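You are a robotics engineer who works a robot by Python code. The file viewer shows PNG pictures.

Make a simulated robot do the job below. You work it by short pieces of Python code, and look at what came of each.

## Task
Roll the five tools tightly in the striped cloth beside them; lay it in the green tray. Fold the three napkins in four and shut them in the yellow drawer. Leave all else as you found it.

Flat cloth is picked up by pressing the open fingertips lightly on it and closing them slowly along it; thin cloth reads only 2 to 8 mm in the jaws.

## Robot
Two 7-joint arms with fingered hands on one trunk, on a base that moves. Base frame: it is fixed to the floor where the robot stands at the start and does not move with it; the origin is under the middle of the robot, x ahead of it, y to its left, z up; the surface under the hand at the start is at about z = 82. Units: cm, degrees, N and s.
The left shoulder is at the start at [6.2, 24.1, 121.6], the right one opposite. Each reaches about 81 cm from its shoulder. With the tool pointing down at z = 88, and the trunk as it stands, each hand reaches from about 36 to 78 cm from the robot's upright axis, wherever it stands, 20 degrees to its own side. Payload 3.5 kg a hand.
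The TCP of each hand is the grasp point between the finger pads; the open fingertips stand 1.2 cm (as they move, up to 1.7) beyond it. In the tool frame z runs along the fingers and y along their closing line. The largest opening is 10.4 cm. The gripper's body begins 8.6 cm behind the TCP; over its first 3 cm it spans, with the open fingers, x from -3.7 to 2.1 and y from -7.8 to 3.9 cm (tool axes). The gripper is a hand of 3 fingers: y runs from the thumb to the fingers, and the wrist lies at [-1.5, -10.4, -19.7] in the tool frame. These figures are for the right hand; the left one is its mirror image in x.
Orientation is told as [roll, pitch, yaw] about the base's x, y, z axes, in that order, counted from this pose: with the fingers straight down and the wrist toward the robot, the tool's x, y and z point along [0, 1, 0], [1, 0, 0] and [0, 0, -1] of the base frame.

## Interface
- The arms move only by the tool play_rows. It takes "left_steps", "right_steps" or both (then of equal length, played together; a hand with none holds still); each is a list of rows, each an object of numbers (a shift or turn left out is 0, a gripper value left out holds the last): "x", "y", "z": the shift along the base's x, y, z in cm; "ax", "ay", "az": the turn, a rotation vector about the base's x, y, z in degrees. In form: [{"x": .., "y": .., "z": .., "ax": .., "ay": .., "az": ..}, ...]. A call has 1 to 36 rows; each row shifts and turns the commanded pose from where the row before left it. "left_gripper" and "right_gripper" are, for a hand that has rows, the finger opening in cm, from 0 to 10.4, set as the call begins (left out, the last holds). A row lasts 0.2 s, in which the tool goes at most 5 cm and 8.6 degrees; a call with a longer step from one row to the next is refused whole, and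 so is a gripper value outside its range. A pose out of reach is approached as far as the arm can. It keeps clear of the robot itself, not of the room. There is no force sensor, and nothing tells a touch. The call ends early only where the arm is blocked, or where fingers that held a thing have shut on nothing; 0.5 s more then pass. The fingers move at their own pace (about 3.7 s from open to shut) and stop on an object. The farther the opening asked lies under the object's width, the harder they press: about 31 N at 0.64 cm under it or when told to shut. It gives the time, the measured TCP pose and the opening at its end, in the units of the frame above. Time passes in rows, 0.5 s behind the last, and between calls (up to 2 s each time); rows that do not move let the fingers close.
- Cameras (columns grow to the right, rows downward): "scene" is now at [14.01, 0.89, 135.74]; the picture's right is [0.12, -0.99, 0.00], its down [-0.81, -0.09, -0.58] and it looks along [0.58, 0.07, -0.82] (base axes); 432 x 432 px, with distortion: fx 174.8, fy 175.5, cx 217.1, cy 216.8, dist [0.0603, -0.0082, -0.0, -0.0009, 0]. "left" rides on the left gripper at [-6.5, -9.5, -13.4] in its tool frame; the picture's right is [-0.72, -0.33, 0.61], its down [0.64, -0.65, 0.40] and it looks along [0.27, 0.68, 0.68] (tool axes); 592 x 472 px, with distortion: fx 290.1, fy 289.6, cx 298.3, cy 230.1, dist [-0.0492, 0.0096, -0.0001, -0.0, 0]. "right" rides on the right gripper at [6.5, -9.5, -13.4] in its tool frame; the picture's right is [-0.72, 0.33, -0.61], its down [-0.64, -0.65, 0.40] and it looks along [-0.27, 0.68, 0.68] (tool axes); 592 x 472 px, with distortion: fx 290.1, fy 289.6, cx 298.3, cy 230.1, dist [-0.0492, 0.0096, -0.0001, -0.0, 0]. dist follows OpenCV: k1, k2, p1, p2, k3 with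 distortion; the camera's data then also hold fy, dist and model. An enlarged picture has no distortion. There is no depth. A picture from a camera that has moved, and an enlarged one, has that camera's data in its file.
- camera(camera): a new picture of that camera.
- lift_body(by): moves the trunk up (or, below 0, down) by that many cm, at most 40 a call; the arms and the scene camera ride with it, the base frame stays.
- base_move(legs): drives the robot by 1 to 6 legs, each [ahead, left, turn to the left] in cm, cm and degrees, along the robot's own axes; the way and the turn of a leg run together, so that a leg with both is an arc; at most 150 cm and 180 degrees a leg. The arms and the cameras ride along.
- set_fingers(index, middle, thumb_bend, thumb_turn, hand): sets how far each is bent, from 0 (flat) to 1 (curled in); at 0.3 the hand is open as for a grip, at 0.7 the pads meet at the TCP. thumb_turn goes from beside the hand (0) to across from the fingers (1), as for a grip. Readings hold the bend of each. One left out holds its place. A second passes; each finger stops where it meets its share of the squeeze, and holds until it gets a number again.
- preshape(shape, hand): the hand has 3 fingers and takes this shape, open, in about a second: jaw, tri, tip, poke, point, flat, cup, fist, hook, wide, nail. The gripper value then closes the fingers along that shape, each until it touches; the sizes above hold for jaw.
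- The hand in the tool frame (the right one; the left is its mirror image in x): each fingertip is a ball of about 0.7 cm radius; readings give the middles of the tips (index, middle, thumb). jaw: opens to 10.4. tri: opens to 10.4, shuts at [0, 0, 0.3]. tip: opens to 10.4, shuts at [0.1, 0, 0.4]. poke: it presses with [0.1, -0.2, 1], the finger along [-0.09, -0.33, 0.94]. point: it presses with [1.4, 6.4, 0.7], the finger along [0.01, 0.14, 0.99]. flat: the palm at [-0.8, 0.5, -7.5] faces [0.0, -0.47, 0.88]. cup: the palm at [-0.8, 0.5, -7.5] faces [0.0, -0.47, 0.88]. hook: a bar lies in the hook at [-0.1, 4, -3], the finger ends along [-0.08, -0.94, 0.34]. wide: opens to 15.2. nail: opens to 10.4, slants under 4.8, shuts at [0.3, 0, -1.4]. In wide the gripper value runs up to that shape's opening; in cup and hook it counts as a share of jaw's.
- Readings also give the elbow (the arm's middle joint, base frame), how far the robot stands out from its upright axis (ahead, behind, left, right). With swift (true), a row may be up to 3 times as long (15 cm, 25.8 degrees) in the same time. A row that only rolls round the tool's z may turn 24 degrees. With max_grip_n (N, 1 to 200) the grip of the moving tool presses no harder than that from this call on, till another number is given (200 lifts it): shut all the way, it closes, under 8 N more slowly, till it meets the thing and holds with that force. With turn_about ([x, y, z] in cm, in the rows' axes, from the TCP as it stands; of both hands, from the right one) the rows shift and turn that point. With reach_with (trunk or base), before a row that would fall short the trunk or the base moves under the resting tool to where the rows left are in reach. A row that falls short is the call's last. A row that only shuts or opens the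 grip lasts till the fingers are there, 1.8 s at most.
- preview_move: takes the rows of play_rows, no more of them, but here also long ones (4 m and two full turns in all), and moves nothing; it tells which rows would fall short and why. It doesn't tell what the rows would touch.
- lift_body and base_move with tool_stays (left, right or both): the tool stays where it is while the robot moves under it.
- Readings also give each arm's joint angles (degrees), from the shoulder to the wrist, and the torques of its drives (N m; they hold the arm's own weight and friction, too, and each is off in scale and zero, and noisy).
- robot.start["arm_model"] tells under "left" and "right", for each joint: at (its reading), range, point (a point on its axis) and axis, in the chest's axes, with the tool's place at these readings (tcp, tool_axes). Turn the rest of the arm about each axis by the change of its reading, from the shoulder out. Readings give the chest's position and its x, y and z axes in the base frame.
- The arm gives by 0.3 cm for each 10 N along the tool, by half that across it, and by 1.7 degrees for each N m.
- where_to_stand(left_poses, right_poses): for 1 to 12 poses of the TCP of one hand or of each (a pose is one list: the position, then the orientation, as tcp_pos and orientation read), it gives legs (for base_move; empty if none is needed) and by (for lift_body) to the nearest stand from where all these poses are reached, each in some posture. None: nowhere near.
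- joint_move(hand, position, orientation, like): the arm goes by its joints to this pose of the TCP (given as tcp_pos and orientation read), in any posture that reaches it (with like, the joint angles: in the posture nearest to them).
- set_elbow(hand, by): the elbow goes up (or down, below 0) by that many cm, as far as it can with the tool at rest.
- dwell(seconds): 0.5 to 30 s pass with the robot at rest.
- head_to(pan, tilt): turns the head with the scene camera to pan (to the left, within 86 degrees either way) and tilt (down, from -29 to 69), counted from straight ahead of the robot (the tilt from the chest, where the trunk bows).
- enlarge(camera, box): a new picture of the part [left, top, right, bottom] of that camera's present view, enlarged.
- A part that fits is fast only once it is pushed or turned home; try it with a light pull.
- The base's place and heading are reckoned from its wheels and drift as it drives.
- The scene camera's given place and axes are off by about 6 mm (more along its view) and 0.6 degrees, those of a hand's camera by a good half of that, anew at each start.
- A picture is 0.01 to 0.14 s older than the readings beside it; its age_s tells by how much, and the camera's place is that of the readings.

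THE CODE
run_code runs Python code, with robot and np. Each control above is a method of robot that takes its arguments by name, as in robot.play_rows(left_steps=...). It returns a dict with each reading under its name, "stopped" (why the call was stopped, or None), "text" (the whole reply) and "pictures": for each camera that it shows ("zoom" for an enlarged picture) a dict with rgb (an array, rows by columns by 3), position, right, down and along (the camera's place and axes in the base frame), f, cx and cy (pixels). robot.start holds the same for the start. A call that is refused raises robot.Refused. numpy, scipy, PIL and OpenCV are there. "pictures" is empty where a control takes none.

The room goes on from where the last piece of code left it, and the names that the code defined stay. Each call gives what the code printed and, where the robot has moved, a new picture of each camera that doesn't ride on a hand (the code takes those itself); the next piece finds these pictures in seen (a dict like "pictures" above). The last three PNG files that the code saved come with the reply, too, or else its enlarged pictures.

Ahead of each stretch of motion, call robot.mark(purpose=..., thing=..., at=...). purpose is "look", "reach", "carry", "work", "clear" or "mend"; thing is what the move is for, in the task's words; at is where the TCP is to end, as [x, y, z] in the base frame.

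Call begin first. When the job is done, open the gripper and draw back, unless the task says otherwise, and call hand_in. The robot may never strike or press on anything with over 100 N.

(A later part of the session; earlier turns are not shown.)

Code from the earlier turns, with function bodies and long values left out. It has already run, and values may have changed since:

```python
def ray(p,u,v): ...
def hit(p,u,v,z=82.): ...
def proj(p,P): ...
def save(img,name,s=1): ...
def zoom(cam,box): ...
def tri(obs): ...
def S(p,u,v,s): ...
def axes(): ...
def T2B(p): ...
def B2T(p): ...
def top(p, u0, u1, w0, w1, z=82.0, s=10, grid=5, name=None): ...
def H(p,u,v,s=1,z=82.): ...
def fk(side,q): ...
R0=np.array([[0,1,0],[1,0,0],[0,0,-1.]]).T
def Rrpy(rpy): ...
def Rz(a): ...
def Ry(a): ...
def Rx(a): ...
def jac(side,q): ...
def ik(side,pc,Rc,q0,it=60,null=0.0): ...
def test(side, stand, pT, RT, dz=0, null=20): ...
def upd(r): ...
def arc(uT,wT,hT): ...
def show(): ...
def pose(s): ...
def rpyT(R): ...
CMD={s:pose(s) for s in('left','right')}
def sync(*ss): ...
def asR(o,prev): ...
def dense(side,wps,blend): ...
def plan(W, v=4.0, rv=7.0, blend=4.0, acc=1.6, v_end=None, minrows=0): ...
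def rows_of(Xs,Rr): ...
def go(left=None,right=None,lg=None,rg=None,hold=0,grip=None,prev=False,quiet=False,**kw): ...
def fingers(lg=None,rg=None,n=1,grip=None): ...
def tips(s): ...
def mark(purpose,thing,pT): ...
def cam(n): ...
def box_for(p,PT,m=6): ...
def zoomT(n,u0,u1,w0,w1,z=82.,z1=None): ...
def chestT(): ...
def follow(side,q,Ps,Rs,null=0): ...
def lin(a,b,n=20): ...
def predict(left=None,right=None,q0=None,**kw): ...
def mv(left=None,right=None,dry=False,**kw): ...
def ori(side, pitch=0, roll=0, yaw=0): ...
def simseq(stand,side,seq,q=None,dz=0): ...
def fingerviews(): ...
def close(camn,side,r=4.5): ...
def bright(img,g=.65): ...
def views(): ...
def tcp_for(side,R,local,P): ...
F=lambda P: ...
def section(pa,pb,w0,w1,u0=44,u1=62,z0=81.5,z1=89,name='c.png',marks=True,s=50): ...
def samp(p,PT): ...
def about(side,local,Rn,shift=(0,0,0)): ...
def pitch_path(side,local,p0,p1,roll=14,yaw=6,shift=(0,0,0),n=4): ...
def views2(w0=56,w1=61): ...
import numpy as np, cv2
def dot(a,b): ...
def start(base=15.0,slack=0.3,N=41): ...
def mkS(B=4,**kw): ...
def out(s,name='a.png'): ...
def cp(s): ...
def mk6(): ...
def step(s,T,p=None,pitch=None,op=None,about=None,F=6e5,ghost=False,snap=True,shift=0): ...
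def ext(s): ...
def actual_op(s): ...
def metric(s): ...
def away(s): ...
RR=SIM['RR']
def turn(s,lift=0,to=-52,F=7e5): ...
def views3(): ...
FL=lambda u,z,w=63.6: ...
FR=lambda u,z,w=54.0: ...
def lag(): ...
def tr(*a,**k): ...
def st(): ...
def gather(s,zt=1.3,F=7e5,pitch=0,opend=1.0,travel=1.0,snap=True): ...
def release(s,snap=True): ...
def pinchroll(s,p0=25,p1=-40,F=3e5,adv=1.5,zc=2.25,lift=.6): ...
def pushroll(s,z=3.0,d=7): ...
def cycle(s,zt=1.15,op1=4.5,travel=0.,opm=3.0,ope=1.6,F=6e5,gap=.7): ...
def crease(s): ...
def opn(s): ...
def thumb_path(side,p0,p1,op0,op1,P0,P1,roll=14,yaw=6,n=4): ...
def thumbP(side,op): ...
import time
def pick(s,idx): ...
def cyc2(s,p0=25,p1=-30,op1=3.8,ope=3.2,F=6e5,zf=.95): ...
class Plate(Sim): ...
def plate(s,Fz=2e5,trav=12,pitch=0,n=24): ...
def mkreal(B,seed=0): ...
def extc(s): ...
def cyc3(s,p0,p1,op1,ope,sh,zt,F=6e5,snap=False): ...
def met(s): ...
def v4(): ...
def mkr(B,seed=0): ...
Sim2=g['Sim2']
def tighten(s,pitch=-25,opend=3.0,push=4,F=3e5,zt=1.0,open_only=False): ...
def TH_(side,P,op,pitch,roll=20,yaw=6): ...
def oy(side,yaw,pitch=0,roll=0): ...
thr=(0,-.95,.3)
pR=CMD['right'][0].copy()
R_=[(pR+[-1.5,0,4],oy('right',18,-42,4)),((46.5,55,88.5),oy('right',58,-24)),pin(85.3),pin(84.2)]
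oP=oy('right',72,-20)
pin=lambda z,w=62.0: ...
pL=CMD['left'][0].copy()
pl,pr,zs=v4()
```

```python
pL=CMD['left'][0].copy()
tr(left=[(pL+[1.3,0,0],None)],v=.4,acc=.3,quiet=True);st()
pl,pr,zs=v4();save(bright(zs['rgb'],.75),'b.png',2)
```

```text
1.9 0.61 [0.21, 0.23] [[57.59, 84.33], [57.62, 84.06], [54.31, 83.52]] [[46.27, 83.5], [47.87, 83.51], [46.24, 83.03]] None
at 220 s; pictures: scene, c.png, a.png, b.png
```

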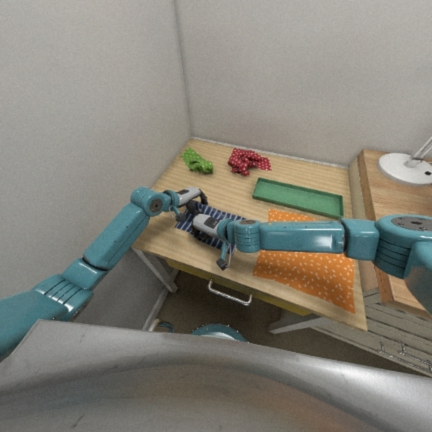

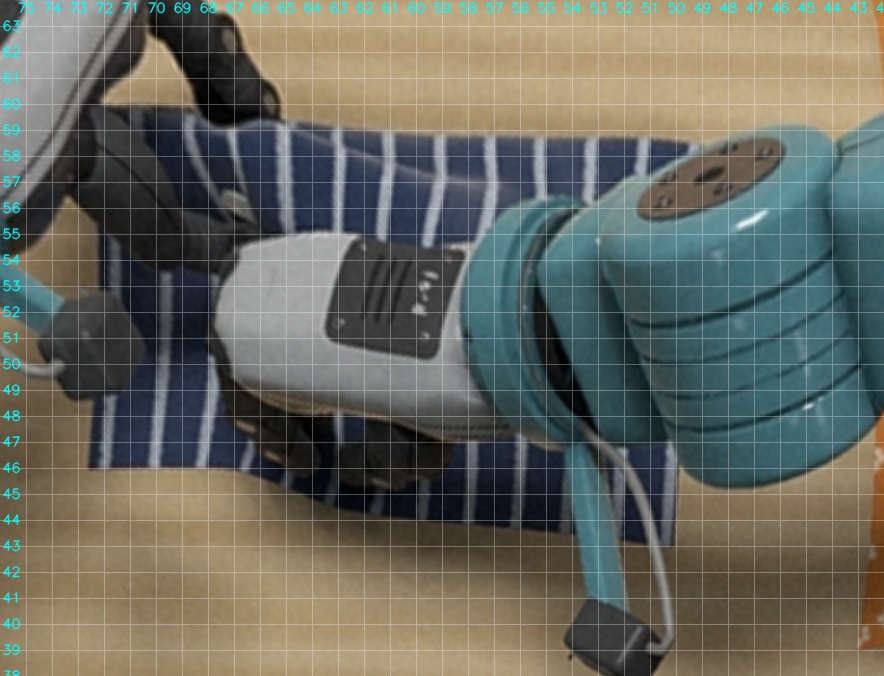

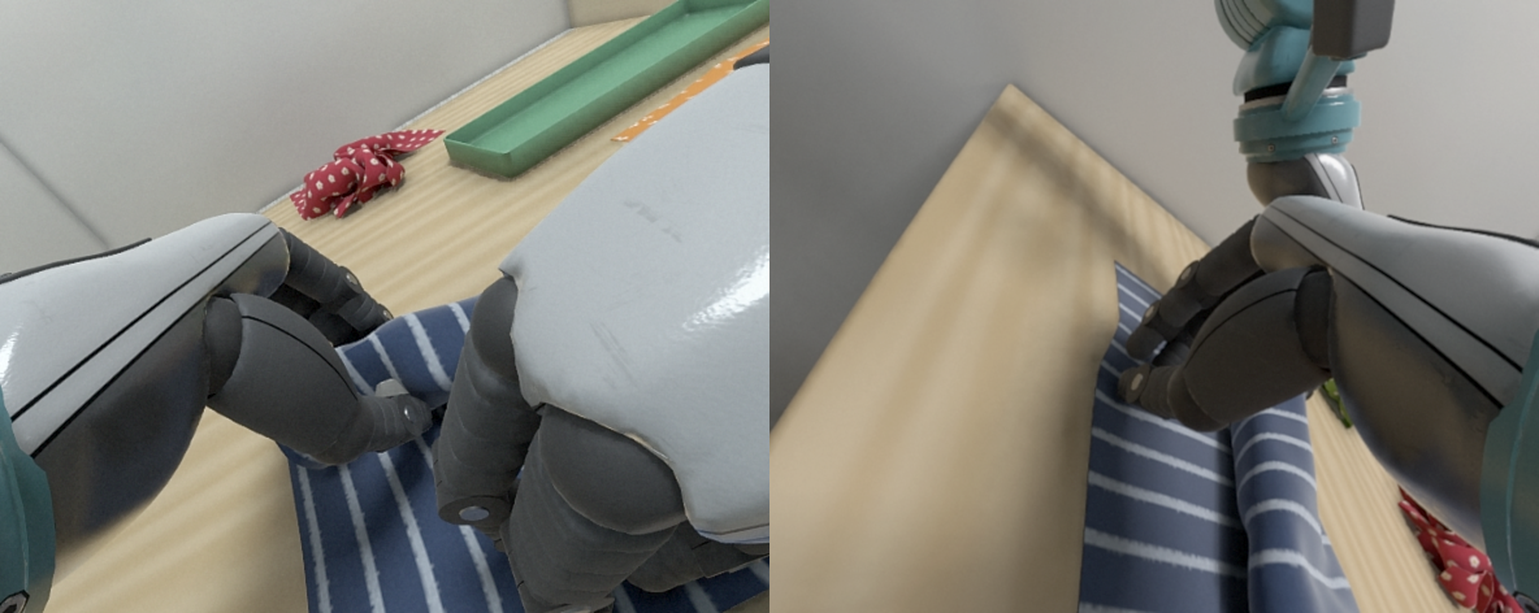

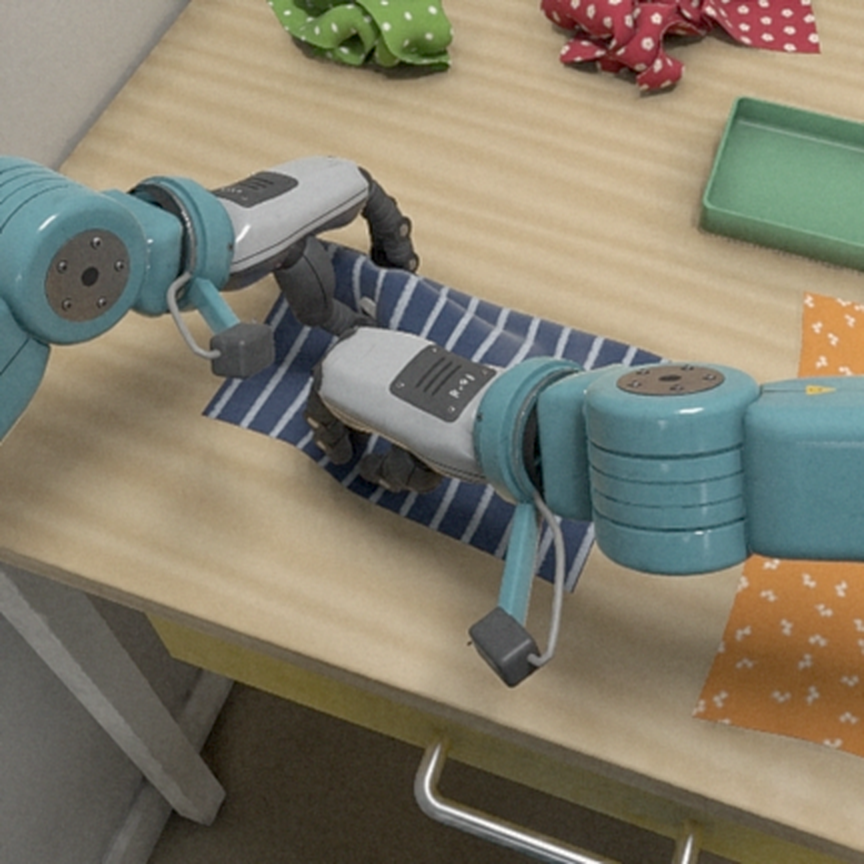

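```python
z1=zoom('left',[240,220,390,370]);save(bright(z1['rgb'],.7),'a.png',1.5)
z2=zoom('right',[300,250,500,470]);save(bright(z2['rgb'],.7),'b.png',1.5)
print(tips('left').round(2))
```

```text
[[57.59 64.57 84.33]
 [57.62 66.14 84.06]
 [54.31 65.57 83.52]]
at 221 s; pictures: a.png, b.png
```

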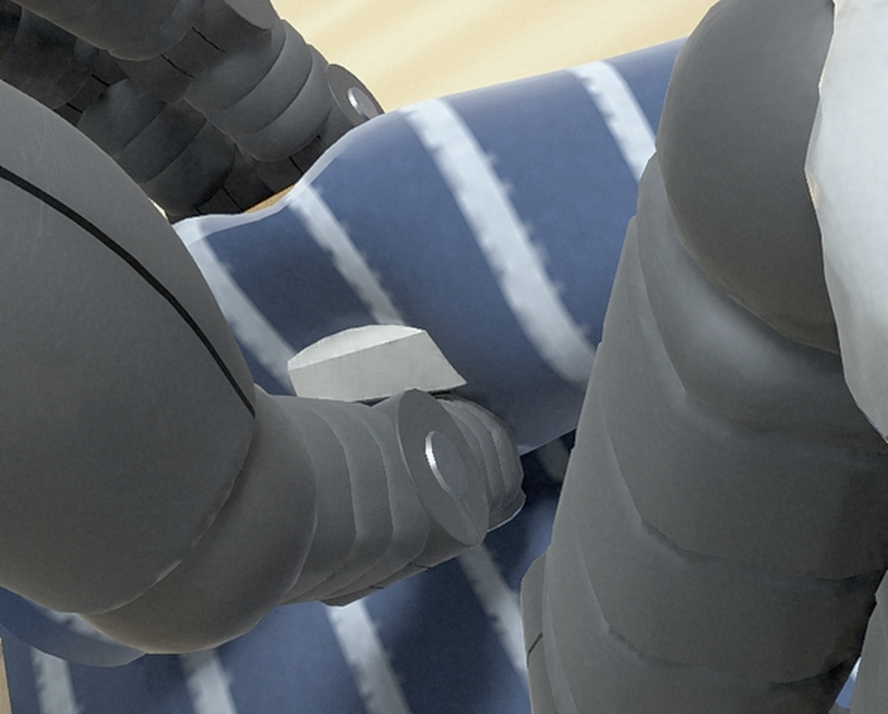

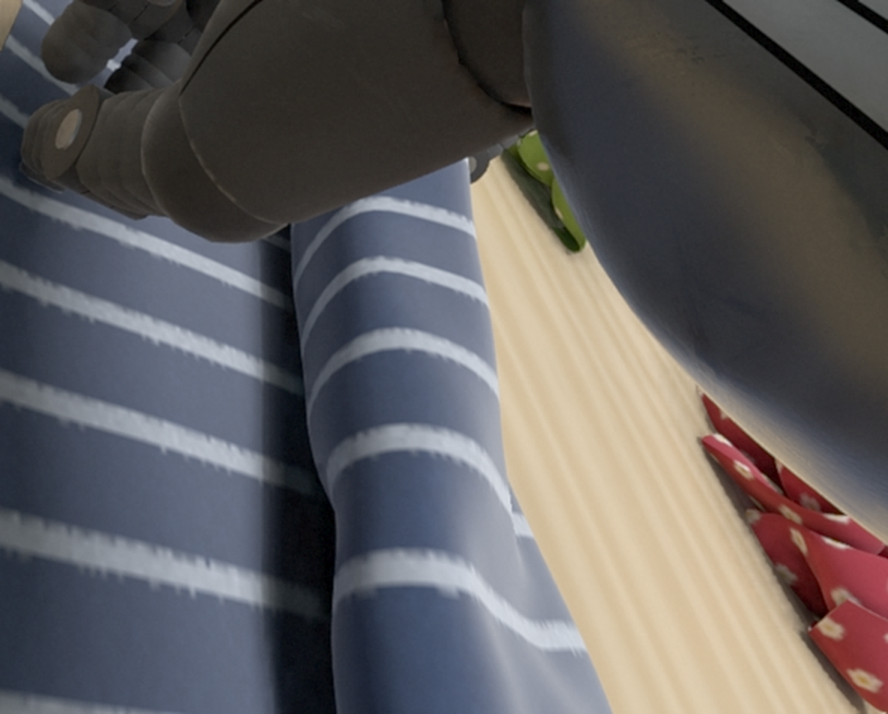

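```python
B=8
T0=mkr(B,3); T0.mu_t=np.array([.35,.5,.65,.8,.35,.5,.65,.8]); tighten(T0,pitch=-8,opend=4.0,F=1.5e5);T0.fr=T0.fr[-1:]
print([x.round(1) for x in met(T0)])
class Plate2(Sim2):
    def hand(s,p,pitch,op):
        k=np.arange(8)*1.2-4.2; e=np.exp(-1j*np.radians(pitch))[:,None]
        a=p[:,None]+k*e
        return np.stack([a[:,0::2],a[:,1::2]],1)
def plate(s,Fz=2e5,trav=15,pitch=0,n=24):
    s.__class__=Plate2; rad=s.rad.copy(); s.rad=np.r_[RR,np.ones(8)*1.6]
    a,b=extc(s); c0=(a+b)/2; z=s.x.imag.max(1)+1.8
    s.cur=(c0+3.4+1j*z,pitch,0.); s.d[:]=0;s.vd[:]=0
    for i in range(n+6):
        f=s.d.imag.sum(1)*2.5e6; dz=np.clip((f-Fz)/5e6*.9,-.2,.2)-.12*(f<1e4)
        step(s,.1,shift=1j*dz-(trav/n if i>=6 else 0),snap=False)
        if i%12==5: s.fr.append(s.snap(-10,8,7,9))
    step(s,.3,shift=4j,snap=False); s.__class__=Sim2; s.rad=rad; away(s); step(s,.3,snap=False); s.fr.append(s.snap(-10,8,7,9))
s=cp(T0);s.fr=[s.snap(-10,8,7,9)];plate(s);print('plate',[x.round(1) for x in met(s)]);fr=s.fr
def cyc4(s,p0=25,p1=-40,lift=.8):
    a,b=extc(s); op=b-a+1.4; cc=(a+b)/2+1j*(s.x.imag.max(1)/2+.1)
    s.cur=(cc+6j,p0,op); step(s,.35,p=cc+.25j,snap=False); step(s,.8,op=2.8,F=3e5,snap=False)
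    step(s,.5,pitch=(p0+p1)/2,shift=-1+1j*lift,F=3e5,snap=False); step(s,.5,pitch=p1,shift=-1-1j*lift*.3,F=3e5,snap=False); s.fr.append(s.snap(-10,8,7,9))
    step(s,.5,op=7,about='thumb',shift=-1.2,snap=False); step(s,.3,shift=6j,snap=False); away(s); step(s,.3,snap=False); s.fr.append(s.snap(-10,8,7,9))
s=cp(T0)
for i in range(2): cyc4(s);print('cyc',[x.round(1) for x in met(s)])
save(np.vstack(fr+s.fr),'a.png',1.15)
```

```text
[array([6. , 4.9, 5. , 4.7, 4.9, 6. , 5.4, 5.9]), array([1.2, 1.3, 1.3, 1.3, 1.3, 1.4, 1.1, 1.3]), array([10.2,  8.9,  9.1,  9.1,  9.6,  7.7, 10.8,  8.4])]
plate [array([5.5, 6.4, 7.4, 5. , 5.3, 6. , 5.8, 5.2]), array([1.5, 1.6, 1.4, 1.6, 1.2, 1.4, 1.7, 1.7]), array([ 5.6,  4.1, -1.6,  3. ,  8.8,  7.3,  2.8,  1.8])]
cyc [array([5.6, 5.9, 4.8, 5. , 5.7, 5.8, 6.1, 5.6]), array([1.4, 1.4, 1.4, 1.3, 1.3, 1.5, 1.2, 1.4]), array([8.6, 6.7, 8.8, 8.3, 7.9, 6.2, 9.7, 7.2])]
cyc [array([5.3, 5.7, 4.9, 3.4, 4.8, 5.6, 5.8, 5. ]), array([1.5, 1.4, 1.6, 1.3, 1.5, 1.5, 1.3, 1.4]), array([5.6, 5.8, 5.1, 7.6, 5.2, 4.8, 8.9, 6.5])]
at 221 s; pictures: a.png
```

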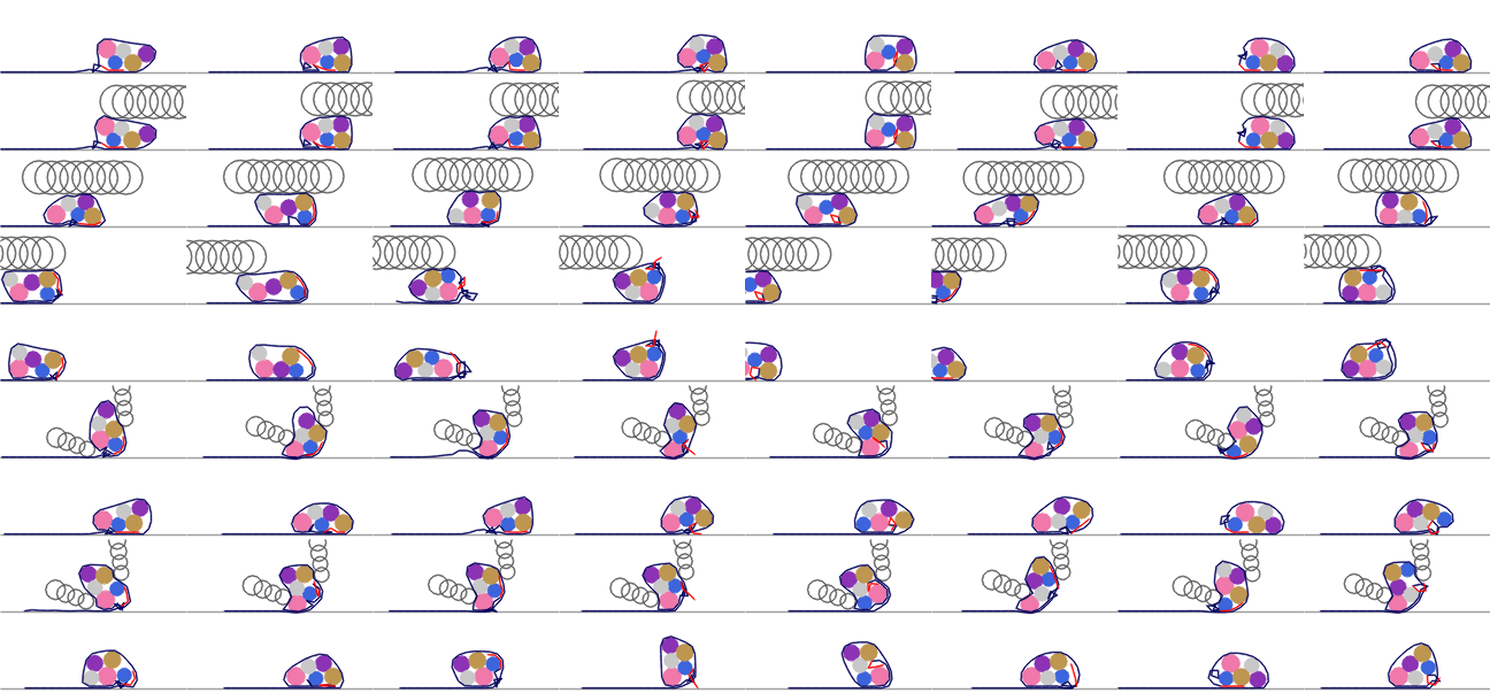

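```python
pR=CMD['right'][0].copy()
oR=ori('right',-10,20,6)
R_=[(pR+[0,-1.2,2.2],None),((48.5,55.5,89),oy('right',45,-16,8)),((54,54.8,88.8),oR)]
mv(right=R_,dry=True,v=2,acc=.7,blend=1.5)
mark('work','striped cloth roll',(54,54.8,84))
tr(right=R_[:1],v=1.5,acc=.8,v_end=1.2,quiet=True)
tr(right=R_[1:],rg=7.6,grip=8,v=2,acc=.8,blend=2);st()
pl,pr,zs=v4();section(pr,zs,55.5,60,46,64,name='b.png')
```

```text
right q [ 59.  22. -82. 111.   7. -80.  99.] elb end [ 43.  18. 104.] max w 20.1 min z 104.2 err 0.0
13 rows: every row is in reach
right fingertips at the last pose, as now bent (base frame): [[76.8, 14.4, 88.8], [76.1, 12.9, 88.3], [74.9, 14.8, 88.4]]
t 224.6 stop None | base [ 7.1 43. ] 13.2 out [59.0, 24.0, 41.0, 39.0] chest [ 11.   43.8 121.9]
  left [56.19 65.49 84.25] [-18.6 -12.4  -6. ] w 1.9 [0.64, 0.65, 0.62, 1.0] elb [16. 80. 95.] q [ 24.  21. -25.  98.  38. -53.  10.]
  right [53.97 54.83 88.93] [18.9 -9.8  6.1] w 7.78 [0.41, 0.41, 0.39, 0.99] elb [ 43.  18. 104.] q [ 60.  22. -83. 111.   7. -80. 100.]
1.9 7.78 [0.22, 0.13] [[57.65, 84.35], [57.85, 84.14], [54.41, 83.66]] [[58.32, 89.56], [58.56, 89.02], [49.33, 87.82]] None
at 225 s; pictures: scene, c.png, a.png, b.png
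```

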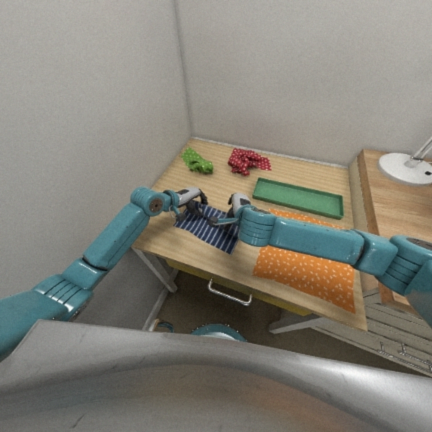

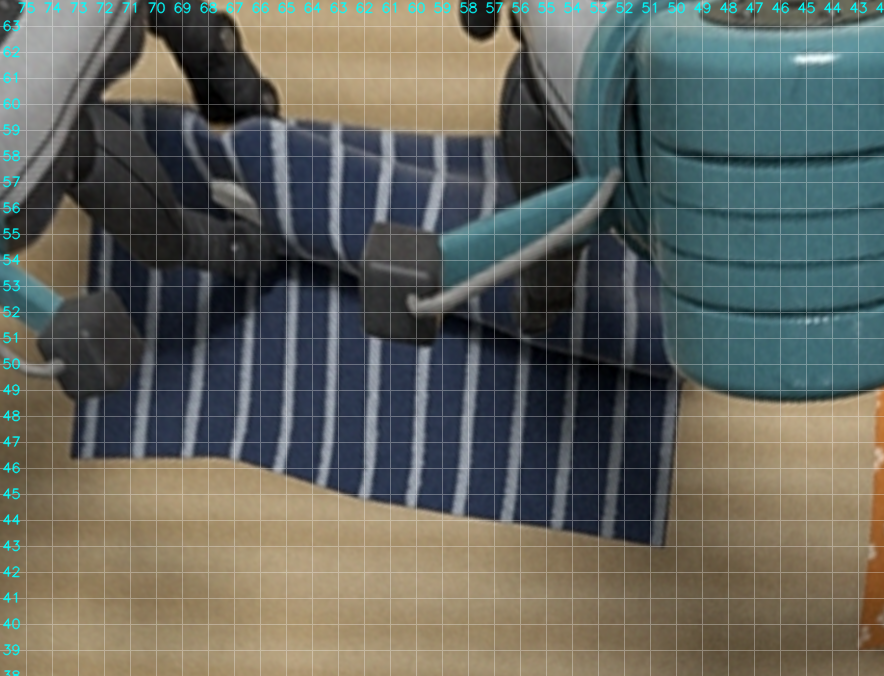

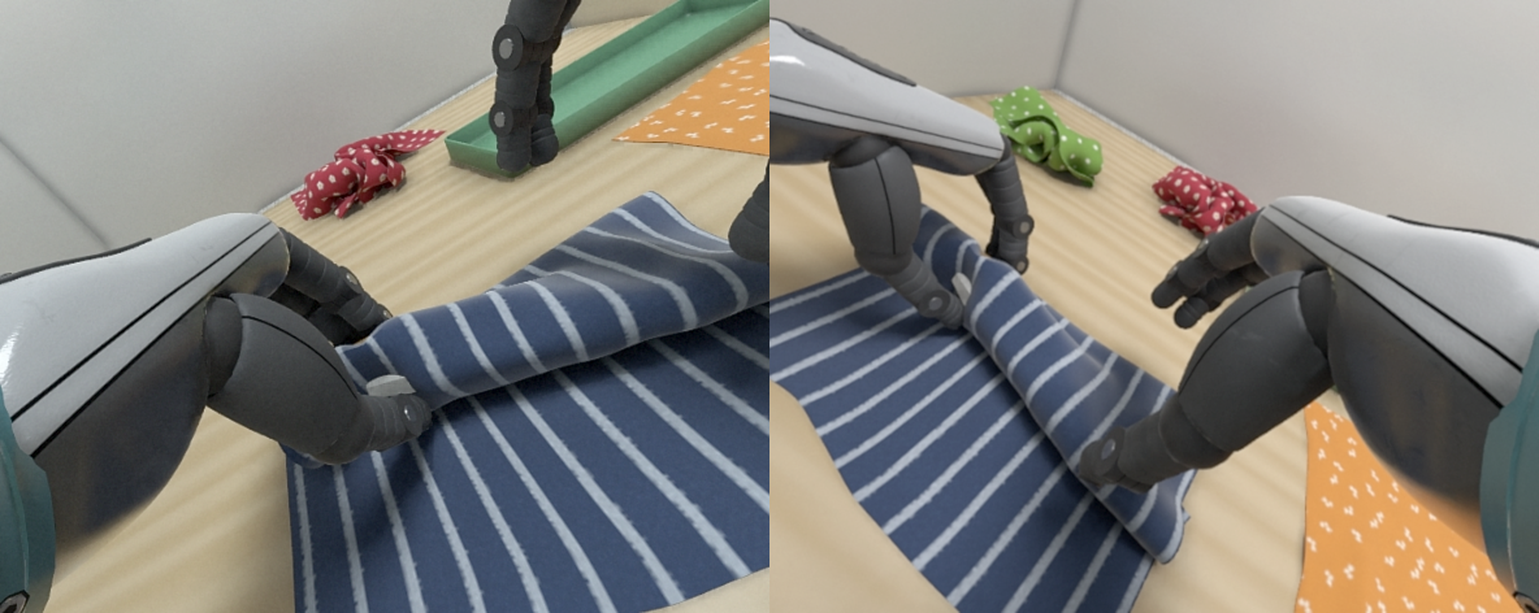

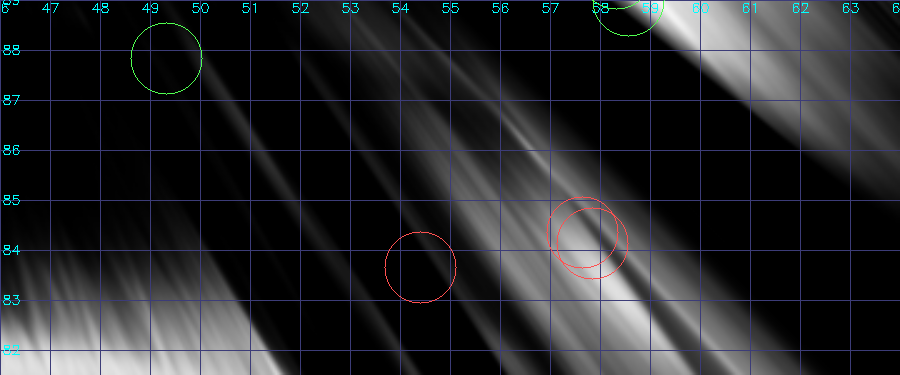

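```python
z1=zoom('left',[240,220,390,370]);save(bright(z1['rgb'],.7),'a.png',1.3)
z2=zoom('right',[90,150,240,300]);save(bright(z2['rgb'],.7),'b.png',1.3)
pl=cam('left');pr=cam('right');section(pl,pr,55,59,46,64,name='c.png')
```

```text
at 225 s; pictures: a.png, b.png, c.png
```

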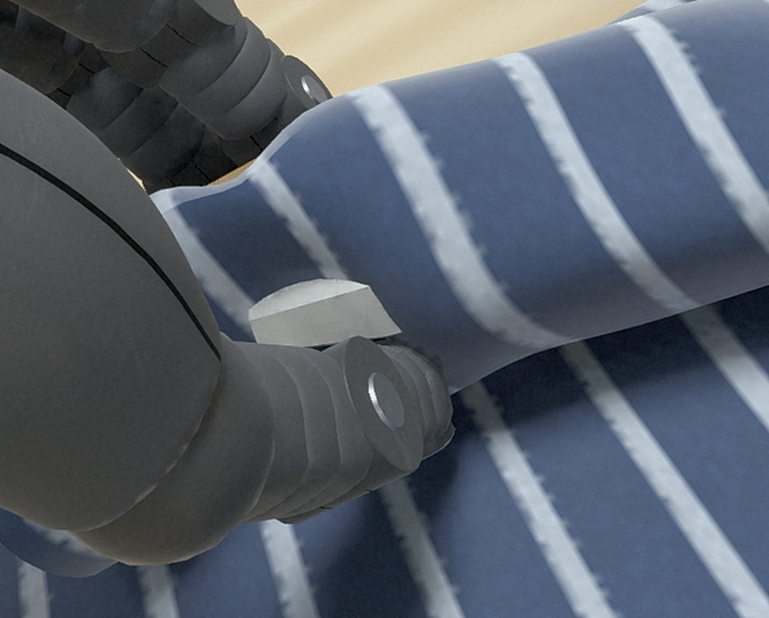

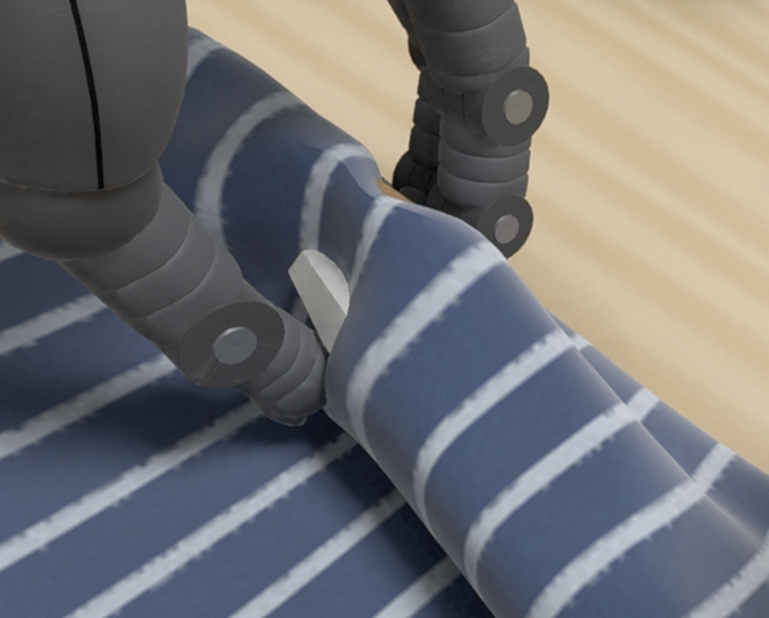

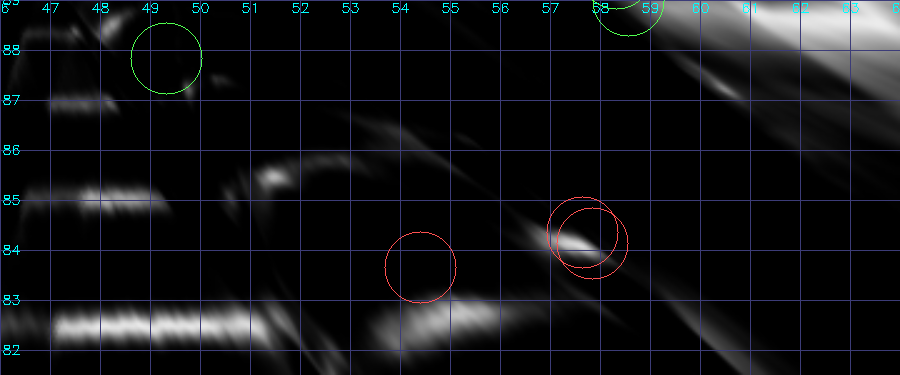

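```python
pL=CMD['left'][0].copy()
tr(left=[(pL+[-.2,0,.1],None),(pL+[-.5,0,.2],None)],right=[TH_('right',(49.2,56.3,86),7.6,-10),TH_('right',(49.3,56.4,83.3),7.6,-9)],lg=6,rg=7.6,v=1.0,acc=.4,blend=.5,hold=1,quiet=True);st()
pL=CMD['left'][0].copy()
tr(left=[(pL+[0,0,4.3],None)],right=[TH_('right',(50.0,56.4,83.2),5.5,-10)],rg=5.4,grip=5,v=1.2,acc=.5,quiet=True);st()
pl,pr,zs=v4();z2=zoom('left',[240,220,440,420]);save(bright(z2['rgb'],.7),'b.png',1.3)
```

```text
5.96 7.78 [0.03, 0.09] [[59.32, 84.88], [59.4, 84.26], [52.17, 83.22]] [[58.1, 84.96], [58.33, 84.41], [49.09, 83.32]] None
6.07 4.64 [-0.04, 0.29] [[59.26, 89.1], [59.52, 88.56], [52.01, 87.38]] [[56.26, 84.66], [56.78, 84.28], [50.48, 83.55]] None
at 229 s; pictures: scene, c.png, a.png, b.png
```

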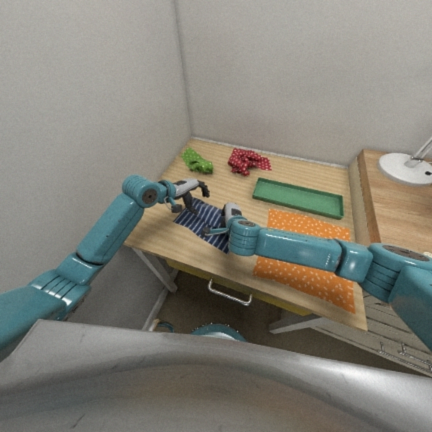

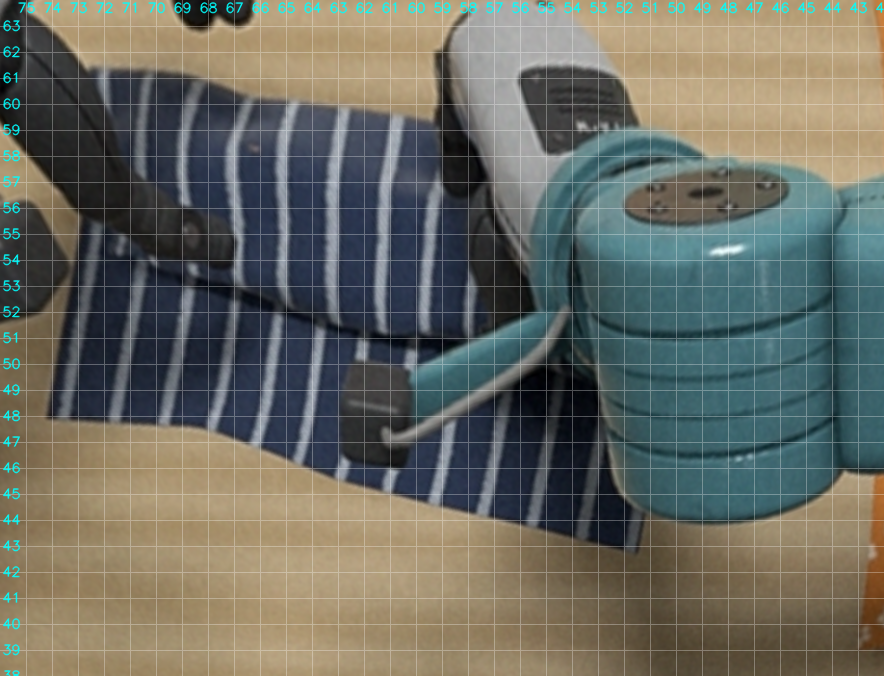

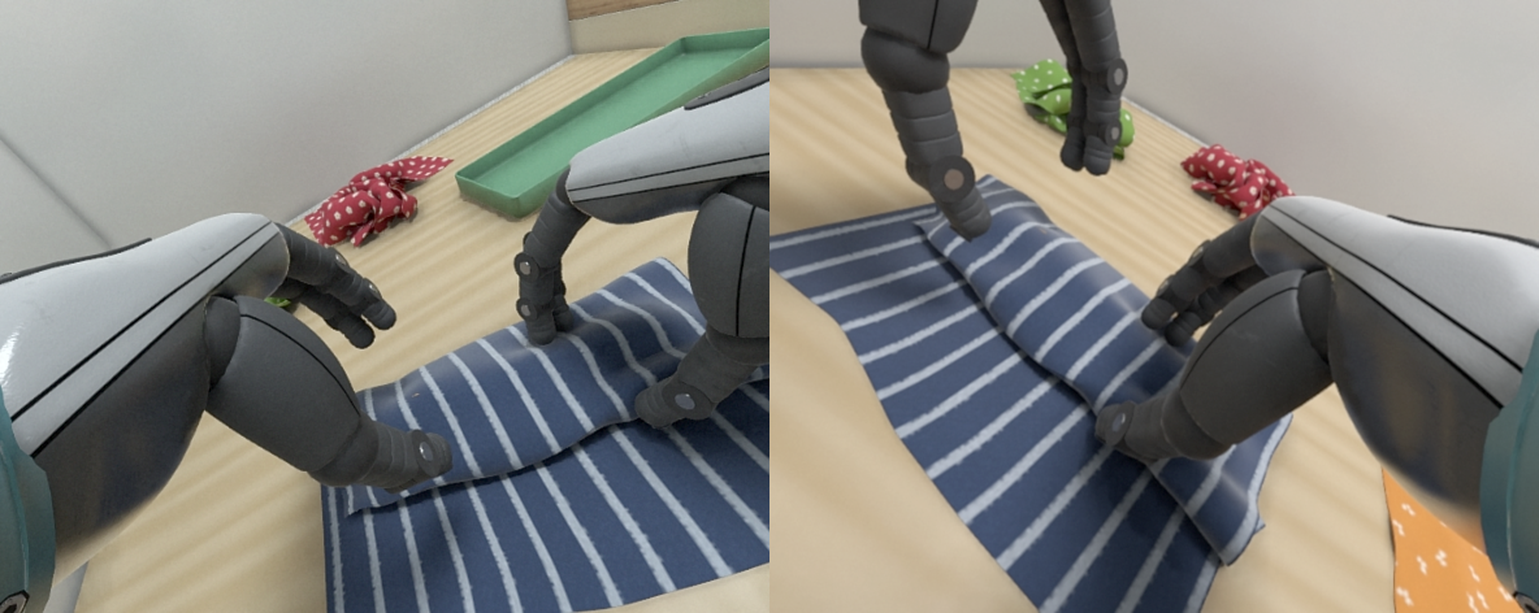

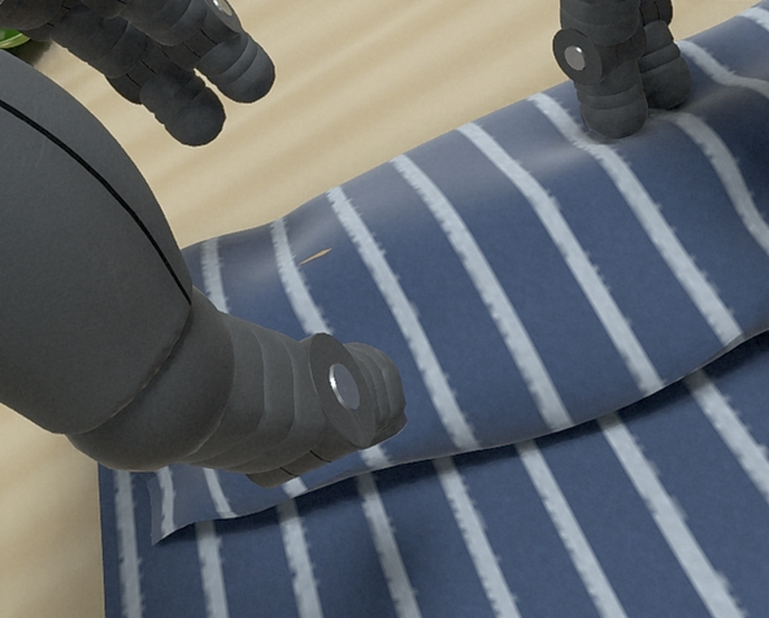

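```python
pl=cam('left');pr=cam('right');zl=zoom('left',[220,150,592,472]);zr=zoom('right',[60,100,400,472])
a=section(zl,zs,59,63,46,64,name=None);b=section(zl,zr,59.5,63,46,64,name=None);c_=section(zr,zs,63,68,46,64,name=None)
save(np.vstack([a,b,c_]),'a.png');save(bright(zs['rgb'],.75),'b.png',2);save(bright(zr['rgb'],.75),'c.png',1.4)
```

```text
at 229 s; pictures: a.png, b.png, c.png
```

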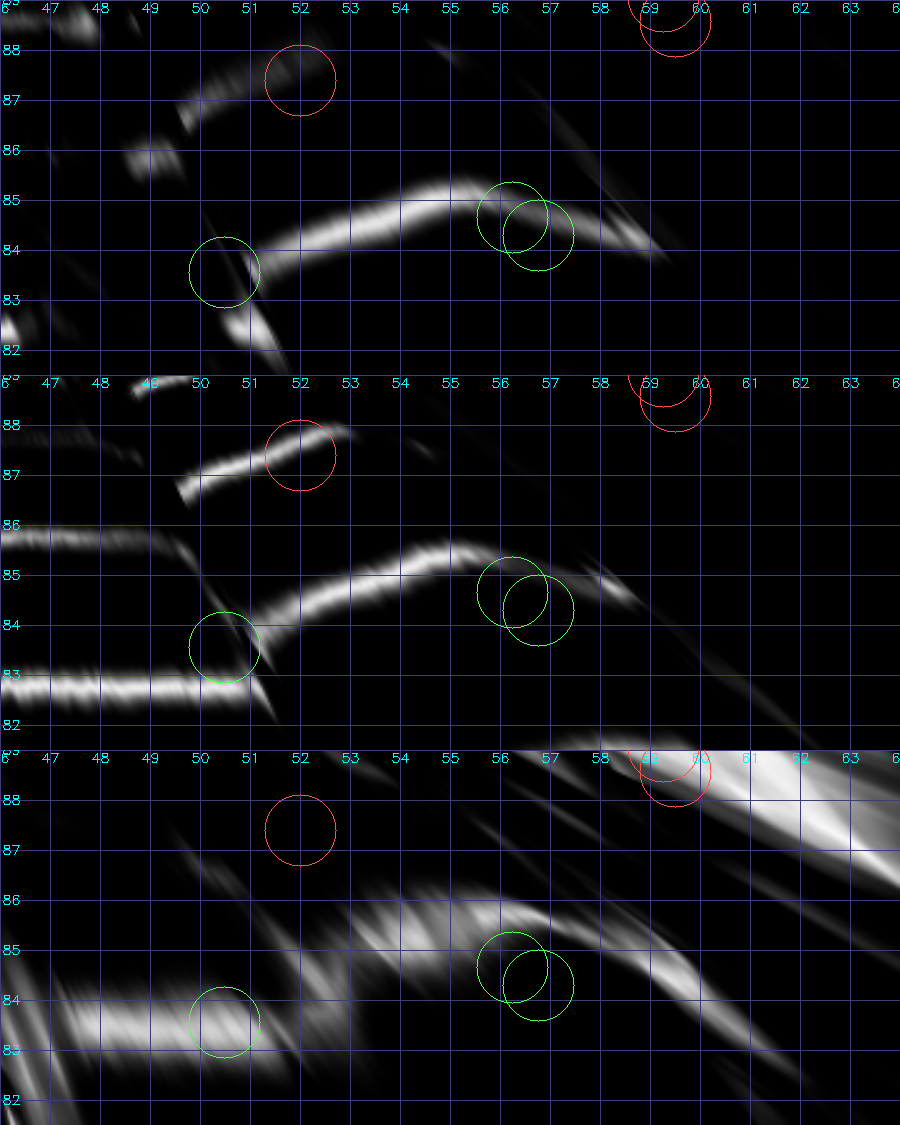

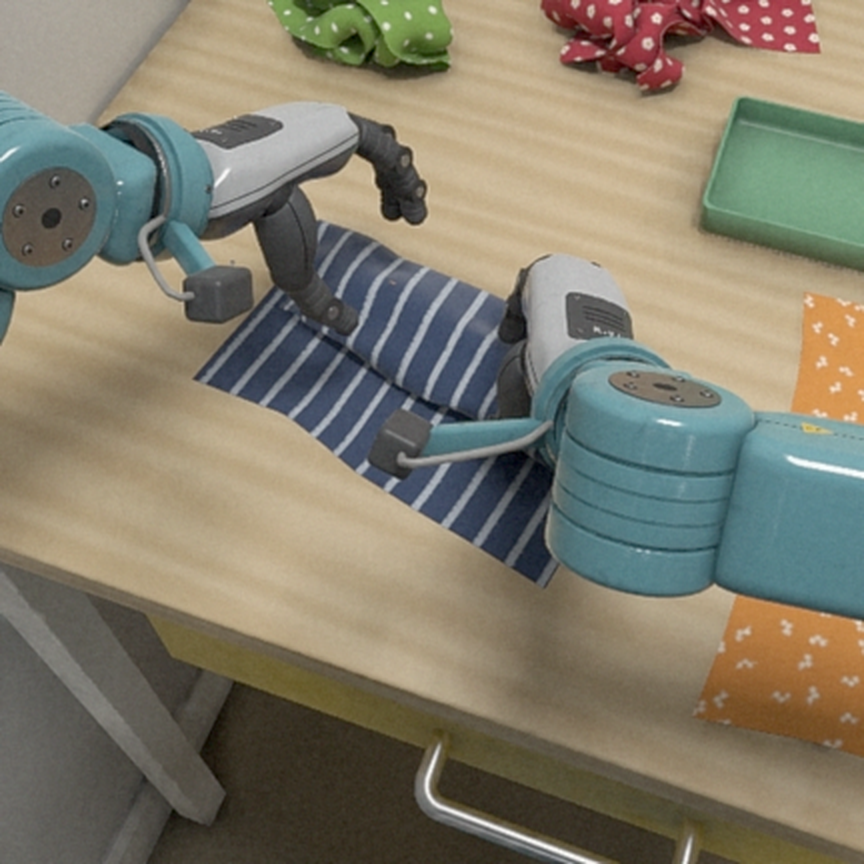

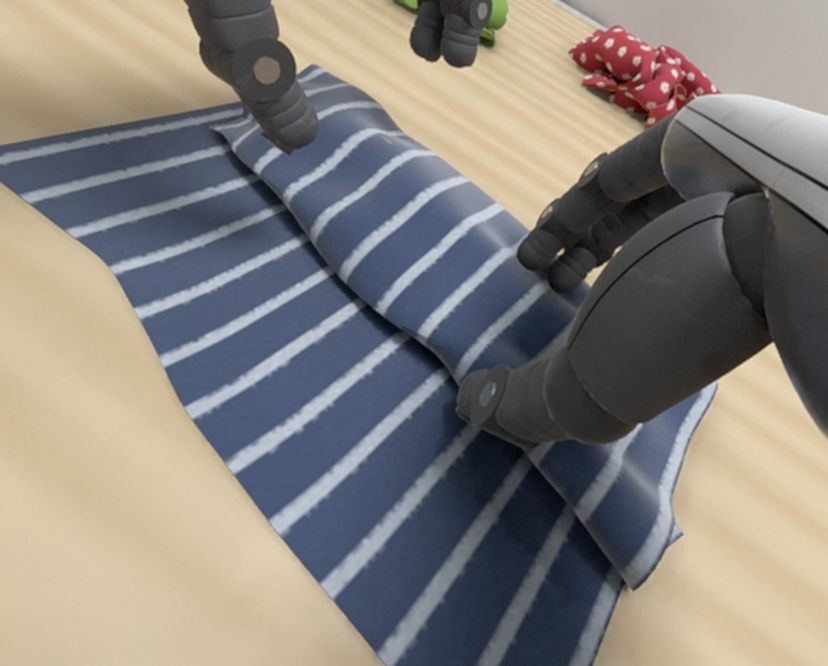

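```python
import shutil,os,importlib.util
print(shutil.which('gcc'), shutil.which('cc'), importlib.util.find_spec('numba'), os.cpu_count())
def mkflat(B,seed=0):
    rg=np.random.default_rng(seed)
    pts=np.array([-9.6+.09j,3.1+.09j,3.8+.4j,4.05+1.1j,3.8+1.8j,3.1+2.1j,.4+3.2j,-.4+3.2j,-2.3+2.1j,-3.6+1.3j,-3.8+.7j,-3.3+.28j,3.2+.28j])
    d=np.r_[0,np.cumsum(np.abs(np.diff(pts)))]; t=np.linspace(0,30,41); x=np.interp(t,d,pts.real)+1j*np.interp(t,d,pts.imag)
    c0=np.array([-1.85+1.2j,-.3+1.05j,1.2+1.15j,0.2+2.35j,2.85+1.2j])
    s=Sim2(x,c0,B,mu_f=rg.uniform(.9,1.4,B),mu_r=rg.uniform(.4,.9,B),mu_rr=rg.uniform(.2,.5,B),mu_t=rg.uniform(.35,.7,B),mu_c=rg.uniform(.35,.9,B),roll=rg.uniform(.02,.06,B),bl=rg.uniform(1.1,1.7,B))
    s.cur=(np.zeros(B)+9j,0.,10.4); s.fr=[]; step(s,.5,snap=False); return s
def sn(s):
    im=s.snap(-16,14,8,9);W=im.shape[1]//s.B;o=[]
    for i in range(s.B):
        x=int((s.c[i].real.mean()+16)*9);x=min(max(x,90),W-60);o.append(im[:,i*W+x-90:i*W+x+60])
    s.fr.append(np.hstack(o))
def perim(s):
    from scipy.spatial import ConvexHull
    o=[]
    for i in range(s.B):
        hi=s.x[i].imag>.6; p=np.r_[s.x[i][hi],s.c[i].real+0j]; o.append(ConvexHull(np.c_[p.real,p.imag]).area)
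    return np.array(o)
def cradle(s,op=1.0,travel=.5,lift=1.,to=-52,drag=7,zt=1.25,show=True,p0=0):
    a,b=extc(s); o0=b-a+.8; c0=(a+b)/2
    s.cur=(c0+8j,p0,o0); step(s,.35,p=c0+1j*zt,snap=False)
    step(s,1.6,op=op,about='thumb',shift=travel*(o0-op),F=6e5,snap=False)
    if show: sn(s)
    step(s,1.,pitch=to,about='thumb',shift=1j*lift+drag*.3,F=6e5,snap=False)
    step(s,.9,shift=drag*.7-1j*(lift+.0),F=6e5,snap=False)
    if show: sn(s)
    step(s,.4,op=op+.7,about='thumb',snap=False);step(s,.6,ghost=True,snap=False);away(s);step(s,.4,snap=False);sn(s)
F0=mkflat(9);sn(F0);print([x.round(1) for x in met(F0)],perim(F0).round(1));fr=F0.fr
for kw in (dict(),dict(travel=.8,op=.4),dict(travel=.3,to=-35)):
    s=cp(F0);cradle(s,**kw);print(kw,[x.round(1) for x in met(s)],perim(s).round(1));fr+=s.fr
save(np.vstack(fr),'a.png',1.1)
```

```text
None None None 2
[array([7.9, 7.9, 7.9, 7.8, 7.9, 7.9, 7.9, 7.9, 7.9]), array([1.4, 1.4, 1.4, 1.4, 1.4, 1.4, 1.4, 1.4, 1.4]), array([5.9, 5.9, 5.9, 6. , 5.8, 5.8, 5.9, 5.9, 5.8])] [18.  17.7 18.  18.  17.7 17.6 18.  17.7 17.6]
{} [array([6.2, 7.8, 5.8, 7.9, 7.6, 7.4, 7.4, 6.1, 6.4]), array([1.4, 1.1, 1.4, 1.4, 1.6, 1. , 1.4, 1.5, 1.4]), array([ 3.4, -4. ,  6.4,  4.6,  0.6, -5.3,  3.6,  6.1,  4.6])] [15.6 18.2 14.8 18.2 17.9 17.  17.8 15.5 15.8]
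{'travel': 0.8, 'op': 0.4} [array([6.3, 6.4, 6. , 6.6, 6.2, 7.9, 6.7, 6. , 5. ]), array([1.5, 1.5, 1.4, 1.5, 1.5, 1. , 1.4, 1. , 1.5]), array([5.3, 4.6, 2.5, 4.7, 5.2, 0.5, 4.9, 6.1, 5.7])] [15.8 15.9 15.4 16.1 15.7 18.  16.5 15.5 14.3]
{'travel': 0.3, 'to': -35} [array([5.6, 7.7, 6. , 6.1, 6.5, 6.7, 5.8, 8. , 8.4]), array([1.1, 1.4, 1.5, 1.4, 1.5, 1. , 1.5, 1. , 1.1]), array([ 4.1,  1.2,  3. ,  5.4,  3. ,  1.1,  2.6, -0.3, -0. ])] [15.3 17.8 15.7 16.  16.3 16.6 15.1 18.7 20.7]
at 229 s; pictures: a.png
```

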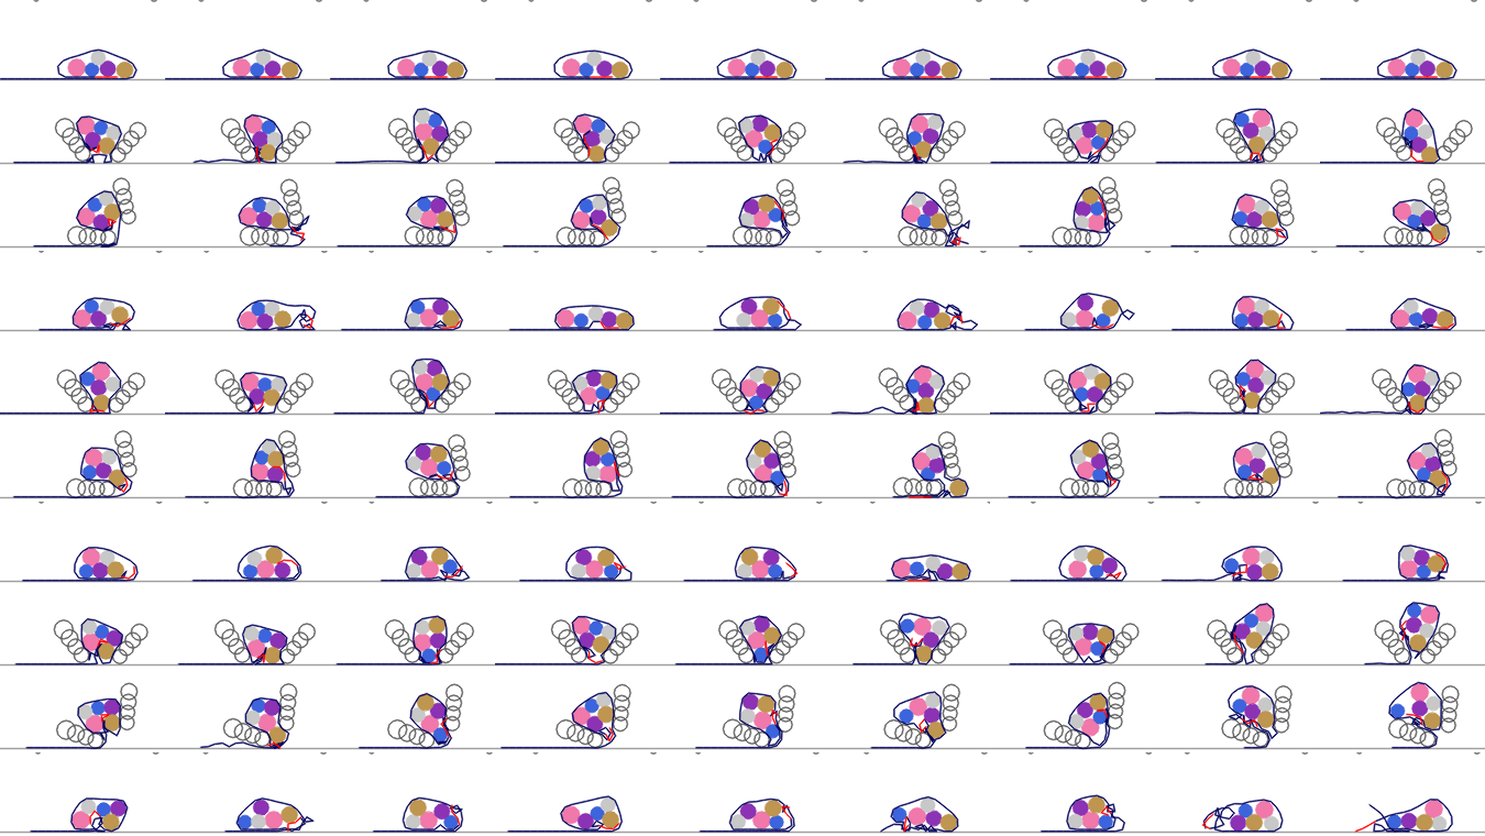

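```python
def cradle2(s,p0,op,travel,lift,to,drag,zt,ope):
    a,b=extc(s); o0=(b-a+.8); c0=(a+b)/2
    loc=((o0+1.5)/2-.3j)*np.exp(-1j*np.radians(np.maximum(p0,0)))
    z=zt-.3-loc.imag
    s.cur=(c0+8j,p0*0,o0); step(s,.3,p=c0+1j*zt,snap=False)
    locf=((op+1.5)/2-.3j)*np.exp(-1j*np.radians(p0))
    step(s,1.5,op=op,pitch=p0,p=c0+(travel-.5)*(o0-op)+1j*(zt-.3-np.minimum(locf.imag,-.3)),F=6e5,snap=False)
    step(s,.9,pitch=to,op=ope,about='thumb',shift=1j*lift+drag*.3,F=6e5,snap=False)
    th=s.cur[0]+(-(ope+1.5)/2-.3j)*np.exp(-1j*np.radians(to))
    step(s,.7,shift=drag*.7+1j*(1.05-th.imag),F=6e5,snap=False)
    step(s,.3,op=ope+.7,about='thumb',snap=False);step(s,.5,ghost=True,snap=False);away(s);step(s,.4,snap=False)
RES=[]
def batch(seed,B=60):
    rg=np.random.default_rng(seed);s=mkflat(B,seed)
    Pm=dict(p0=rg.uniform(-10,25,B),op=rg.uniform(0,2,B),travel=rg.uniform(.3,1.1,B),lift=rg.uniform(0,3,B),to=rg.uniform(-60,-40,B),drag=rg.uniform(1,8,B),zt=rg.uniform(1.15,1.5,B),ope=rg.uniform(0,1.6,B))
    cradle2(s,**Pm);m=met(s);RES.append((Pm,m,perim(s)))
t0=time.time();batch(1);print(time.time()-t0);batch(2);batch(3)
def reg():
    P_=np.array([np.concatenate([r[0][k] for r in RES]) for k in RES[0][0]]).T;W_=np.concatenate([r[1][0] for r in RES]);N_=np.concatenate([r[1][1] for r in RES]);Pe=np.concatenate([r[2] for r in RES]);Fr=np.concatenate([r[1][2] for r in RES])
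    X=np.c_[np.ones(len(P_)),(P_-P_.mean(0))/P_.std(0)]
    for nm,y in(('w',W_),('per',Pe),('wind',N_),('free',Fr)): print(nm,dict(zip(['c']+list(RES[0][0]),np.linalg.lstsq(X,y,rcond=None)[0].round(2).tolist())))
    print(np.percentile(W_,[10,25,50,75,90]).round(1))
reg()
```

```text
40.896522998809814
w {'c': 6.99, 'p0': 0.31, 'op': 0.27, 'travel': 0.12, 'lift': 0.24, 'to': 0.06, 'drag': -0.0, 'zt': 0.22, 'ope': -0.07}
per {'c': 17.24, 'p0': 0.49, 'op': 0.3, 'travel': 0.24, 'lift': 0.49, 'to': 0.11, 'drag': 0.06, 'zt': 0.51, 'ope': -0.23}
wind {'c': 1.41, 'p0': -0.02, 'op': -0.02, 'travel': -0.02, 'lift': -0.05, 'to': 0.0, 'drag': -0.01, 'zt': -0.01, 'ope': -0.0}
free {'c': 3.16, 'p0': 0.11, 'op': -0.14, 'travel': 0.58, 'lift': -0.15, 'to': 0.12, 'drag': 0.37, 'zt': 0.38, 'ope': 0.2}
[5.7 6.2 6.8 7.5 8.6]
at 229 s; pictures: none, as the robot has not moved
```

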